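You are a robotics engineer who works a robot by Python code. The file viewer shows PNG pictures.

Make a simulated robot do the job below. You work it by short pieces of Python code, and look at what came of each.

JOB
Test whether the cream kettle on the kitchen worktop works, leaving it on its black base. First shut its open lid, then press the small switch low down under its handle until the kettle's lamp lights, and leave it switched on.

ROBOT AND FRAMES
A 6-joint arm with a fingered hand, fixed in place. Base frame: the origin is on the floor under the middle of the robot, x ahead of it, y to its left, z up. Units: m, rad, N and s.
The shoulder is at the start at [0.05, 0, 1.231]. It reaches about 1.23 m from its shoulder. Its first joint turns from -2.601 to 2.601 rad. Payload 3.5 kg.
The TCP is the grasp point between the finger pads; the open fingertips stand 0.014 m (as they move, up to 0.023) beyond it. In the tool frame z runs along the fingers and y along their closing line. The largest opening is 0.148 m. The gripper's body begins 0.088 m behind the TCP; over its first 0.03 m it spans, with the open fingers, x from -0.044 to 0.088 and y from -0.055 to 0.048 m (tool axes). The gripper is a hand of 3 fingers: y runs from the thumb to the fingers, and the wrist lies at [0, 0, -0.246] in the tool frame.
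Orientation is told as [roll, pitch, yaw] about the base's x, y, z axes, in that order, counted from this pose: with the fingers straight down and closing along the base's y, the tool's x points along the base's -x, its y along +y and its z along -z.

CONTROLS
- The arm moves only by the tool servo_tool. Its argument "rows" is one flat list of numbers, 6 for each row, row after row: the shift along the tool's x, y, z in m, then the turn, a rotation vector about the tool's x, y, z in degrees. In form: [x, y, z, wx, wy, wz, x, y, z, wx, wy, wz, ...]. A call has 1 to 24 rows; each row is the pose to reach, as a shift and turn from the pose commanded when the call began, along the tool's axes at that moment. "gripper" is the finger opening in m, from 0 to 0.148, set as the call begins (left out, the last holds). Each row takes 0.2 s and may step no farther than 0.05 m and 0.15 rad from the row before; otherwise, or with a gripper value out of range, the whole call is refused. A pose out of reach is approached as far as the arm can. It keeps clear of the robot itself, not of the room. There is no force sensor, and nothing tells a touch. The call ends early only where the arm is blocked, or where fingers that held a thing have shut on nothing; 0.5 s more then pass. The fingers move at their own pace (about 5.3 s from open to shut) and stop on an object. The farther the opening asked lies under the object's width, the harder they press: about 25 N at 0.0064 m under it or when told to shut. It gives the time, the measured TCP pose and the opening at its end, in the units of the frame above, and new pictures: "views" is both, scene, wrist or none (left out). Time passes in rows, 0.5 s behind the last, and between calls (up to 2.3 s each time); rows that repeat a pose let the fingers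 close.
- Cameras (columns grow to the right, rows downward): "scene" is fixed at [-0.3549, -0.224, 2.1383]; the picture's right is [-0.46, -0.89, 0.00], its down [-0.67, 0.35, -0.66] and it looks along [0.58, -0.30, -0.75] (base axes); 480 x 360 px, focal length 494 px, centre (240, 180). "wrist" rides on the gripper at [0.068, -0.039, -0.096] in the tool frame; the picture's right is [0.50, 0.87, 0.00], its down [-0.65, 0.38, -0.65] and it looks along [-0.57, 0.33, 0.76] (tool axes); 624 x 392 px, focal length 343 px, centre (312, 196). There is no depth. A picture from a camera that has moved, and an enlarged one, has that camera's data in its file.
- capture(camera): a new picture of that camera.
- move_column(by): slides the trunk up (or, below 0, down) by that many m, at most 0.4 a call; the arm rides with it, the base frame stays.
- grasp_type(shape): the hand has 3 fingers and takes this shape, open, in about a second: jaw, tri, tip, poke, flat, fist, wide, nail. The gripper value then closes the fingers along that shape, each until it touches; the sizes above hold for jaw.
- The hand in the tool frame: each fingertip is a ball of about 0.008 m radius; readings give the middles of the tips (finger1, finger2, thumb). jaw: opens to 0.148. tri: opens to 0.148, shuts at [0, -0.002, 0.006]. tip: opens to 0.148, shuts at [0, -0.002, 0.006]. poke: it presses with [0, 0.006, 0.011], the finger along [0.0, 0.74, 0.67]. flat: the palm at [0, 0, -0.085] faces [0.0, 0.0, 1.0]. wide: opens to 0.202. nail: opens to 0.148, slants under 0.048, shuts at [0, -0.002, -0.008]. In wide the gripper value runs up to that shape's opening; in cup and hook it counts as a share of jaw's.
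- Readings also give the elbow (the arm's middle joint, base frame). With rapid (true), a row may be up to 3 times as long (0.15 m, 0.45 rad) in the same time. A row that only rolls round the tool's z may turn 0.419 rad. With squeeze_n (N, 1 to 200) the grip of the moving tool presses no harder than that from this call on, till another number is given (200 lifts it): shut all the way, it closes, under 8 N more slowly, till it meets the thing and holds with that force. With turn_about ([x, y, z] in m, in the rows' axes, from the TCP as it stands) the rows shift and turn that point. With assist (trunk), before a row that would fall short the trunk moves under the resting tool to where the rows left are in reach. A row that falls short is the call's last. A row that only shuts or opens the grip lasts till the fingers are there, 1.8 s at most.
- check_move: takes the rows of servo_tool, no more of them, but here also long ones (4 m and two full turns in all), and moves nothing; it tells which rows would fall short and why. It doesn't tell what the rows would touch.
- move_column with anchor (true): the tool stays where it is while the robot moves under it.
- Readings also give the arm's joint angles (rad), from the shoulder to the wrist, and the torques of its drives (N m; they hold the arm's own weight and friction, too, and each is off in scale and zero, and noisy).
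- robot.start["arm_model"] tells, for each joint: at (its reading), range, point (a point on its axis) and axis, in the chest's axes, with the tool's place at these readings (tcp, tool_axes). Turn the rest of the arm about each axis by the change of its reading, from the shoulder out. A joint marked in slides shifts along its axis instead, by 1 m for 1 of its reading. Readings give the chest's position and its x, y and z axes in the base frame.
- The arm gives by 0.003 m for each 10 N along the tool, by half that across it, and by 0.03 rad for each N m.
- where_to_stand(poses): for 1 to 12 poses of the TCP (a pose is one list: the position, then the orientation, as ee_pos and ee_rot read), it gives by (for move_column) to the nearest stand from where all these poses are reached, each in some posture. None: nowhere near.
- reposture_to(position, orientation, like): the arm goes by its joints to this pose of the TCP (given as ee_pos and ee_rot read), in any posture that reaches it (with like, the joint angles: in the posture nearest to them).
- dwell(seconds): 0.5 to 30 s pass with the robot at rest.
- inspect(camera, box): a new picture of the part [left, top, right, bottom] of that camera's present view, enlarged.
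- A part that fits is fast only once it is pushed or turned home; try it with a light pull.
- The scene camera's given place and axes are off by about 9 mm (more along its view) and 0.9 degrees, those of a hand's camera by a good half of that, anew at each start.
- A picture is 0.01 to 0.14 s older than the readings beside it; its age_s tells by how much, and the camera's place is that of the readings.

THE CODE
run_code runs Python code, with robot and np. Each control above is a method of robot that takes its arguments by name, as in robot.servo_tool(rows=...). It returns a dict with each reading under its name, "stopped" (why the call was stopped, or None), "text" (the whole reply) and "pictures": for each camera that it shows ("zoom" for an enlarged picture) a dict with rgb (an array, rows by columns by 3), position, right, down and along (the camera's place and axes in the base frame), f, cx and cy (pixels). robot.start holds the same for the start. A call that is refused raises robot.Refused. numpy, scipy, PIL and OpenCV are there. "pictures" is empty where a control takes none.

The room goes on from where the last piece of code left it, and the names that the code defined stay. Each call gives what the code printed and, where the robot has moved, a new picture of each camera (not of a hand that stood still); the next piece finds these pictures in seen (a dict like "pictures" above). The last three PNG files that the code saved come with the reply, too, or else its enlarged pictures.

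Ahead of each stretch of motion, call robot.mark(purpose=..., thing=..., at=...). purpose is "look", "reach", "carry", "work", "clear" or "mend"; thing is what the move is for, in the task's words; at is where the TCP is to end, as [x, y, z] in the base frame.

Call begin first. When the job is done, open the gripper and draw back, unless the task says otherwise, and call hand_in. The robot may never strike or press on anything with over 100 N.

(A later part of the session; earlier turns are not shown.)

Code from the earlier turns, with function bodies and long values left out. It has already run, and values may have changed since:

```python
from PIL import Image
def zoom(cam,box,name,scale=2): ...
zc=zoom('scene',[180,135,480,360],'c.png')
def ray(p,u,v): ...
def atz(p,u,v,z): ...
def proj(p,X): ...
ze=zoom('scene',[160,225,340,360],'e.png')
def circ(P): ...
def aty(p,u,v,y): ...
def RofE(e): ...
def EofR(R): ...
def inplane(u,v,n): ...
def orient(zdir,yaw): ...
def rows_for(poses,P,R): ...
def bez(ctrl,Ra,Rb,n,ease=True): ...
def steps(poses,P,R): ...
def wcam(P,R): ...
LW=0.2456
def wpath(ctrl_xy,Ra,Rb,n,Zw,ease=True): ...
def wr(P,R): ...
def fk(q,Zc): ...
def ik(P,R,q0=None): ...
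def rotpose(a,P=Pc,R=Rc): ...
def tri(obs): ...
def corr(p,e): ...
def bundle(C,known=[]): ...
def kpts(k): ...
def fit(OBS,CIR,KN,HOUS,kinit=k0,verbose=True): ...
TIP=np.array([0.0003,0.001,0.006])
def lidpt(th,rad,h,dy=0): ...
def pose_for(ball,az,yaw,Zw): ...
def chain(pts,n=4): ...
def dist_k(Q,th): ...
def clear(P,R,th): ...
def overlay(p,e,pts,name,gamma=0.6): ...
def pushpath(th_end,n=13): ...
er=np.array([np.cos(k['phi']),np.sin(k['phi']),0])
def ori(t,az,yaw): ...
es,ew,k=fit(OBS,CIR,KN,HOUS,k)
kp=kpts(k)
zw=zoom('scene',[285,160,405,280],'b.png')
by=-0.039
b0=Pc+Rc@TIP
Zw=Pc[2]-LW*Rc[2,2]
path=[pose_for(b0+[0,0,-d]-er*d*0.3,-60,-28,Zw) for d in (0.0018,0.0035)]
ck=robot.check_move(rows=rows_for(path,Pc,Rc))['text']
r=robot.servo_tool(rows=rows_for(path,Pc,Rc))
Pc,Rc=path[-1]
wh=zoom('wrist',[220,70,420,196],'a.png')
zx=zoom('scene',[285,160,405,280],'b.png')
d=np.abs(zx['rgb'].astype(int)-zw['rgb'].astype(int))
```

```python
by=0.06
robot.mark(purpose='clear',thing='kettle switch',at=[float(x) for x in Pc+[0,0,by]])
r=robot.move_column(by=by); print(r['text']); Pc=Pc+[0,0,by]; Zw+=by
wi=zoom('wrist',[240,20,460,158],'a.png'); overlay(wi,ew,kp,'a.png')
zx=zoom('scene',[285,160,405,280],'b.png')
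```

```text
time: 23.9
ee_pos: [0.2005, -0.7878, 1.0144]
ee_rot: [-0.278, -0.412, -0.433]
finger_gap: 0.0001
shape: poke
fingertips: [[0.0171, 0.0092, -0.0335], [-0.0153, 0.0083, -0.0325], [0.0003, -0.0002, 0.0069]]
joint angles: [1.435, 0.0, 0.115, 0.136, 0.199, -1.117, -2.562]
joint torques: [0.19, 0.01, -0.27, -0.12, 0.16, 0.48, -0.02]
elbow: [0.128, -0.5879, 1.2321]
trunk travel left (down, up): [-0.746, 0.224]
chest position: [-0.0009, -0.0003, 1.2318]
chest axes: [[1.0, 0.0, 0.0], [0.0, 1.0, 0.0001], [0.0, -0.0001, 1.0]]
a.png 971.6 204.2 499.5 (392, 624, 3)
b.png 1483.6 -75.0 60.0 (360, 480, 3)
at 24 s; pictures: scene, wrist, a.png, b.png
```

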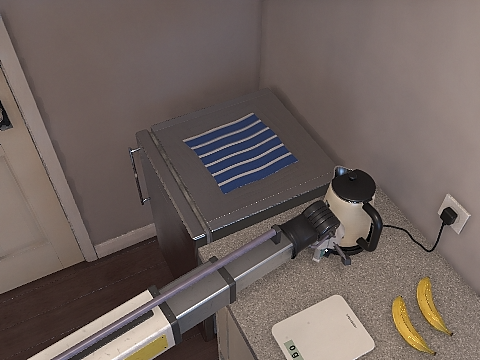

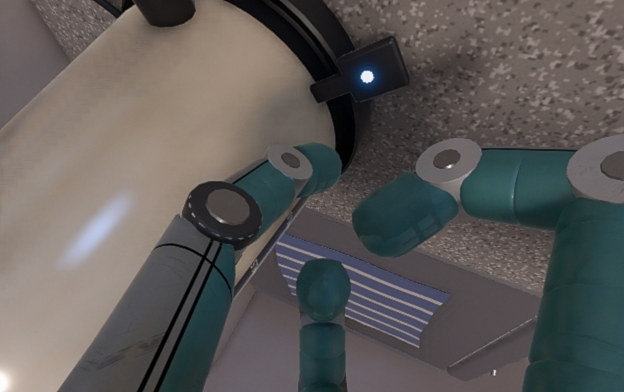

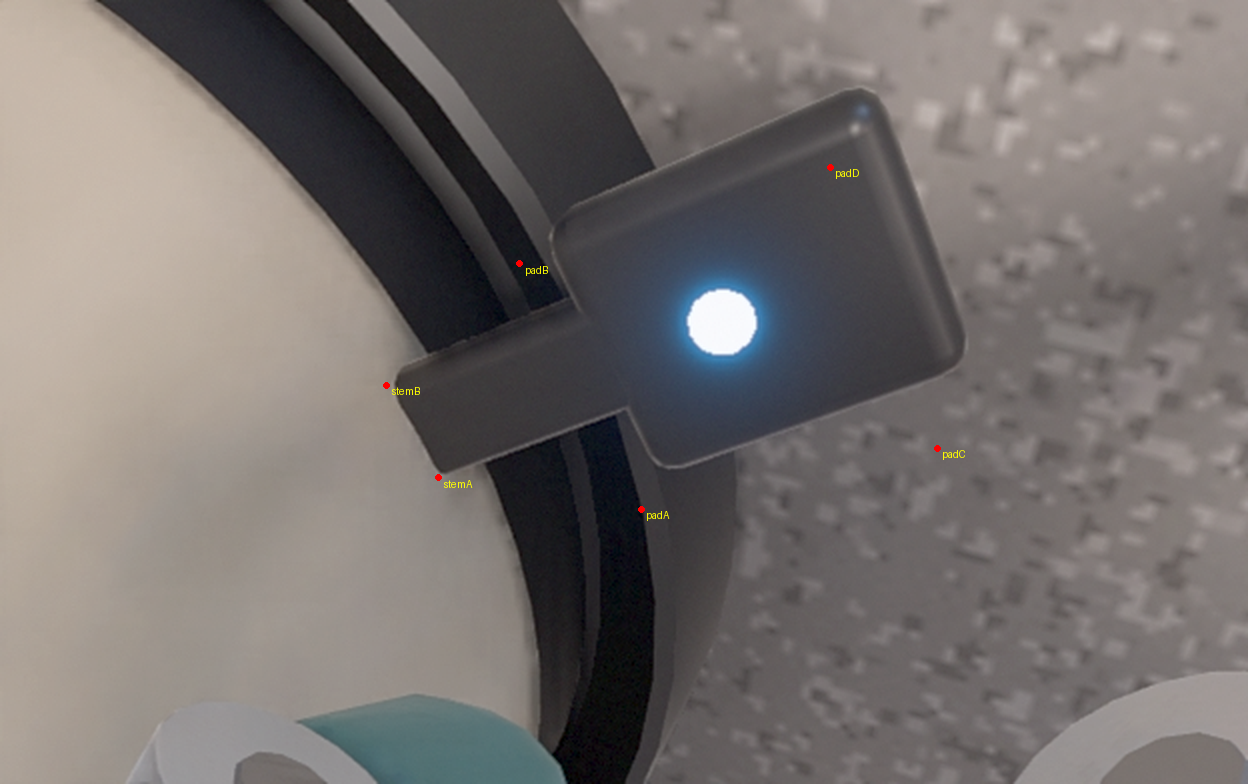

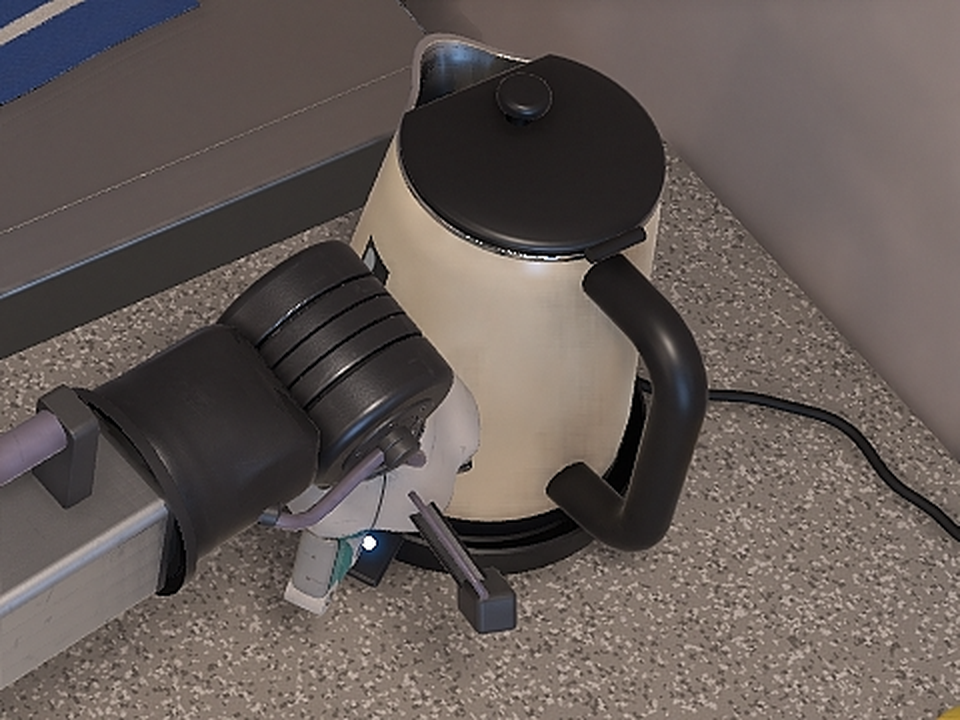

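```python
D=np.array([-0.045,0.115,0])
path=[(Pc+D*f,Rc) for f in (0.07,0.21,0.37,0.53,0.69,0.84,0.95,1.0)]
Pe=path[-1][0]
print('open tips',Pe+np.array([[0.071,0.041,0.006],[-0.071,0.041,0.006],[0,-0.082,0.006]])@Rc.T)
print('timer top',atz(corr(ze,es),517/2,178/2,k['H']+0.06),'scale corner',atz(corr(zc,es),505/2,510/2,k['H']+0.02))
ck=robot.check_move(rows=rows_for(path,Pc,Rc))['text']; print(ck)
robot.mark(purpose='clear',thing='kettle',at=[float(x) for x in Pe])
r=robot.servo_tool(rows=rows_for(path,Pc,Rc)); print(r['text'])
if np.linalg.norm(np.array(r['ee_pos'])-Pe)<0.008:
    Pc=Pe
    r=robot.grasp_type(shape='jaw'); print(r['text'])
zx=zoom('scene',[285,160,405,280],'a.png')
zc2=zoom('scene',[180,135,480,360],'b.png')
```

```text
open tips [[ 0.1191 -0.6141  0.9696]
 [ 0.2372 -0.6682  1.0268]
 [ 0.1165 -0.743   1.0291]]
timer top [ 0.2551 -0.5942  0.9723] scale corner [ 0.0795 -0.7481  0.9323]
every row is in reach
fingertips at the last pose, as now bent (base frame): [[0.139, -0.644, 1.035], [0.166, -0.658, 1.047], [0.157, -0.676, 1.009]]
time: 25.9
ee_pos: [0.1552, -0.673, 1.0143]
ee_rot: [-0.278, -0.412, -0.433]
finger_gap: 0.0001
shape: poke
fingertips: [[0.0171, 0.0092, -0.0335], [-0.0153, 0.0083, -0.0325], [0.0, 0.0006, 0.0073]]
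joint angles: [1.487, 0.0, 0.058, 0.077, 0.223, -1.127, -2.618]
joint torques: [0.39, 0.0, -0.77, -0.27, 0.16, 0.34, -0.02]
elbow: [0.0869, -0.4706, 1.2324]
joints allow a turn about the tool's z of: [5.585, -0.349]
trunk travel left (down, up): [-0.746, 0.224]
chest position: [-0.0009, -0.0003, 1.2318]
chest axes: [[1.0, 0.0, 0.0], [0.0, 1.0, 0.0001], [0.0, -0.0001, 1.0]]
time: 26.8
ee_pos: [0.1552, -0.6728, 1.0143]
ee_rot: [-0.278, -0.412, -0.433]
finger_gap: 0.1468
shape: jaw
fingertips: [[0.0699, 0.0399, 0.0061], [-0.0692, 0.0402, 0.006], [0.0005, -0.0816, 0.0078]]
joint angles: [1.487, 0.0, 0.058, 0.077, 0.222, -1.127, -2.618]
joint torques: [0.05, 0.03, -0.02, 0.03, 0.13, 0.46, -0.02]
elbow: [0.0869, -0.4706, 1.2324]
trunk travel left (down, up): [-0.746, 0.224]
chest position: [-0.0009, -0.0003, 1.2318]
chest axes: [[1.0, 0.0, 0.0], [0.0, 1.0, 0.0001], [0.0, -0.0001, 1.0]]
a.png 1483.6 -75.0 60.0 (360, 480, 3)
b.png 791.3 96.0 72.0 (360, 480, 3)
at 27 s; pictures: scene, wrist, a.png, b.png
```

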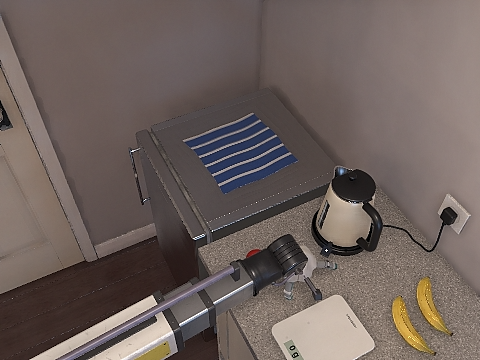

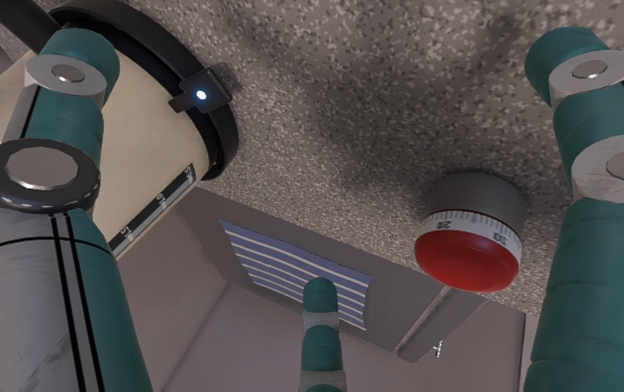

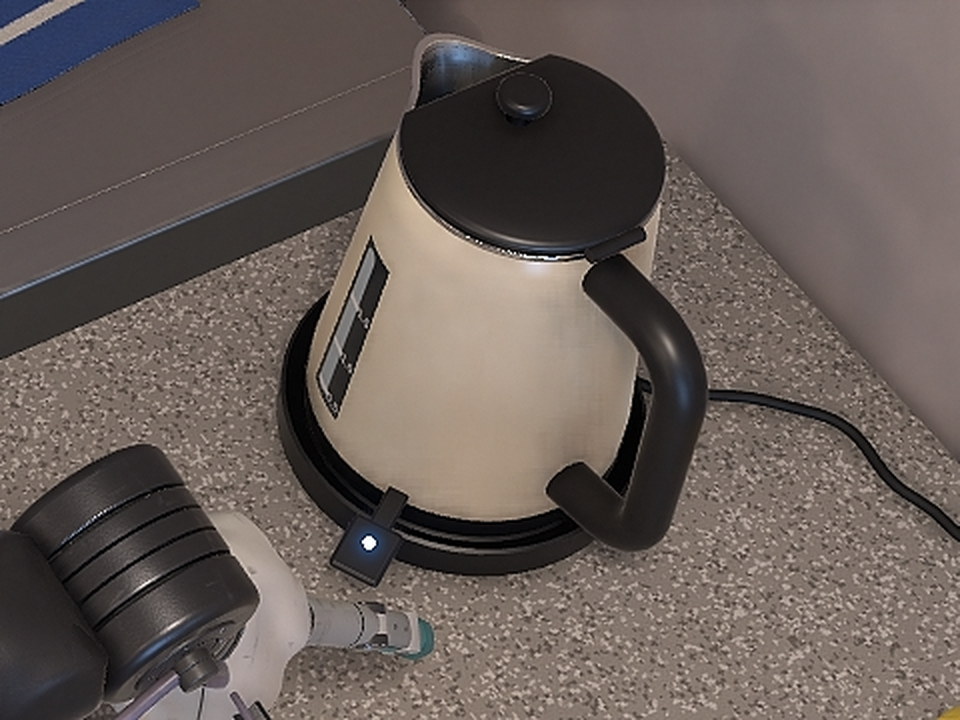

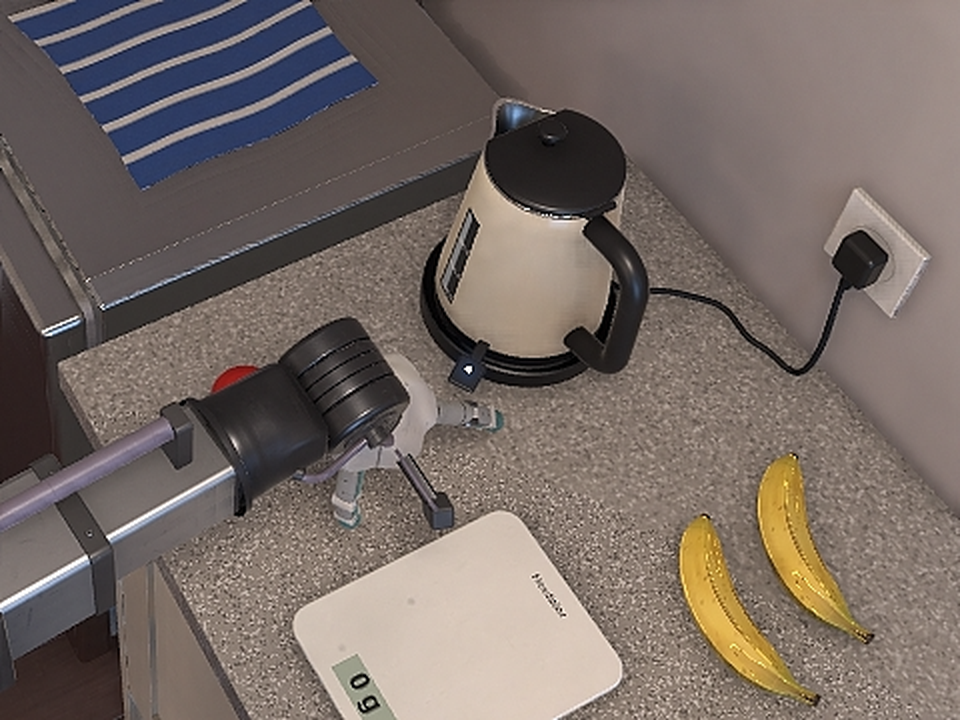

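Request:
hand_in()

```text
Handed in.
```

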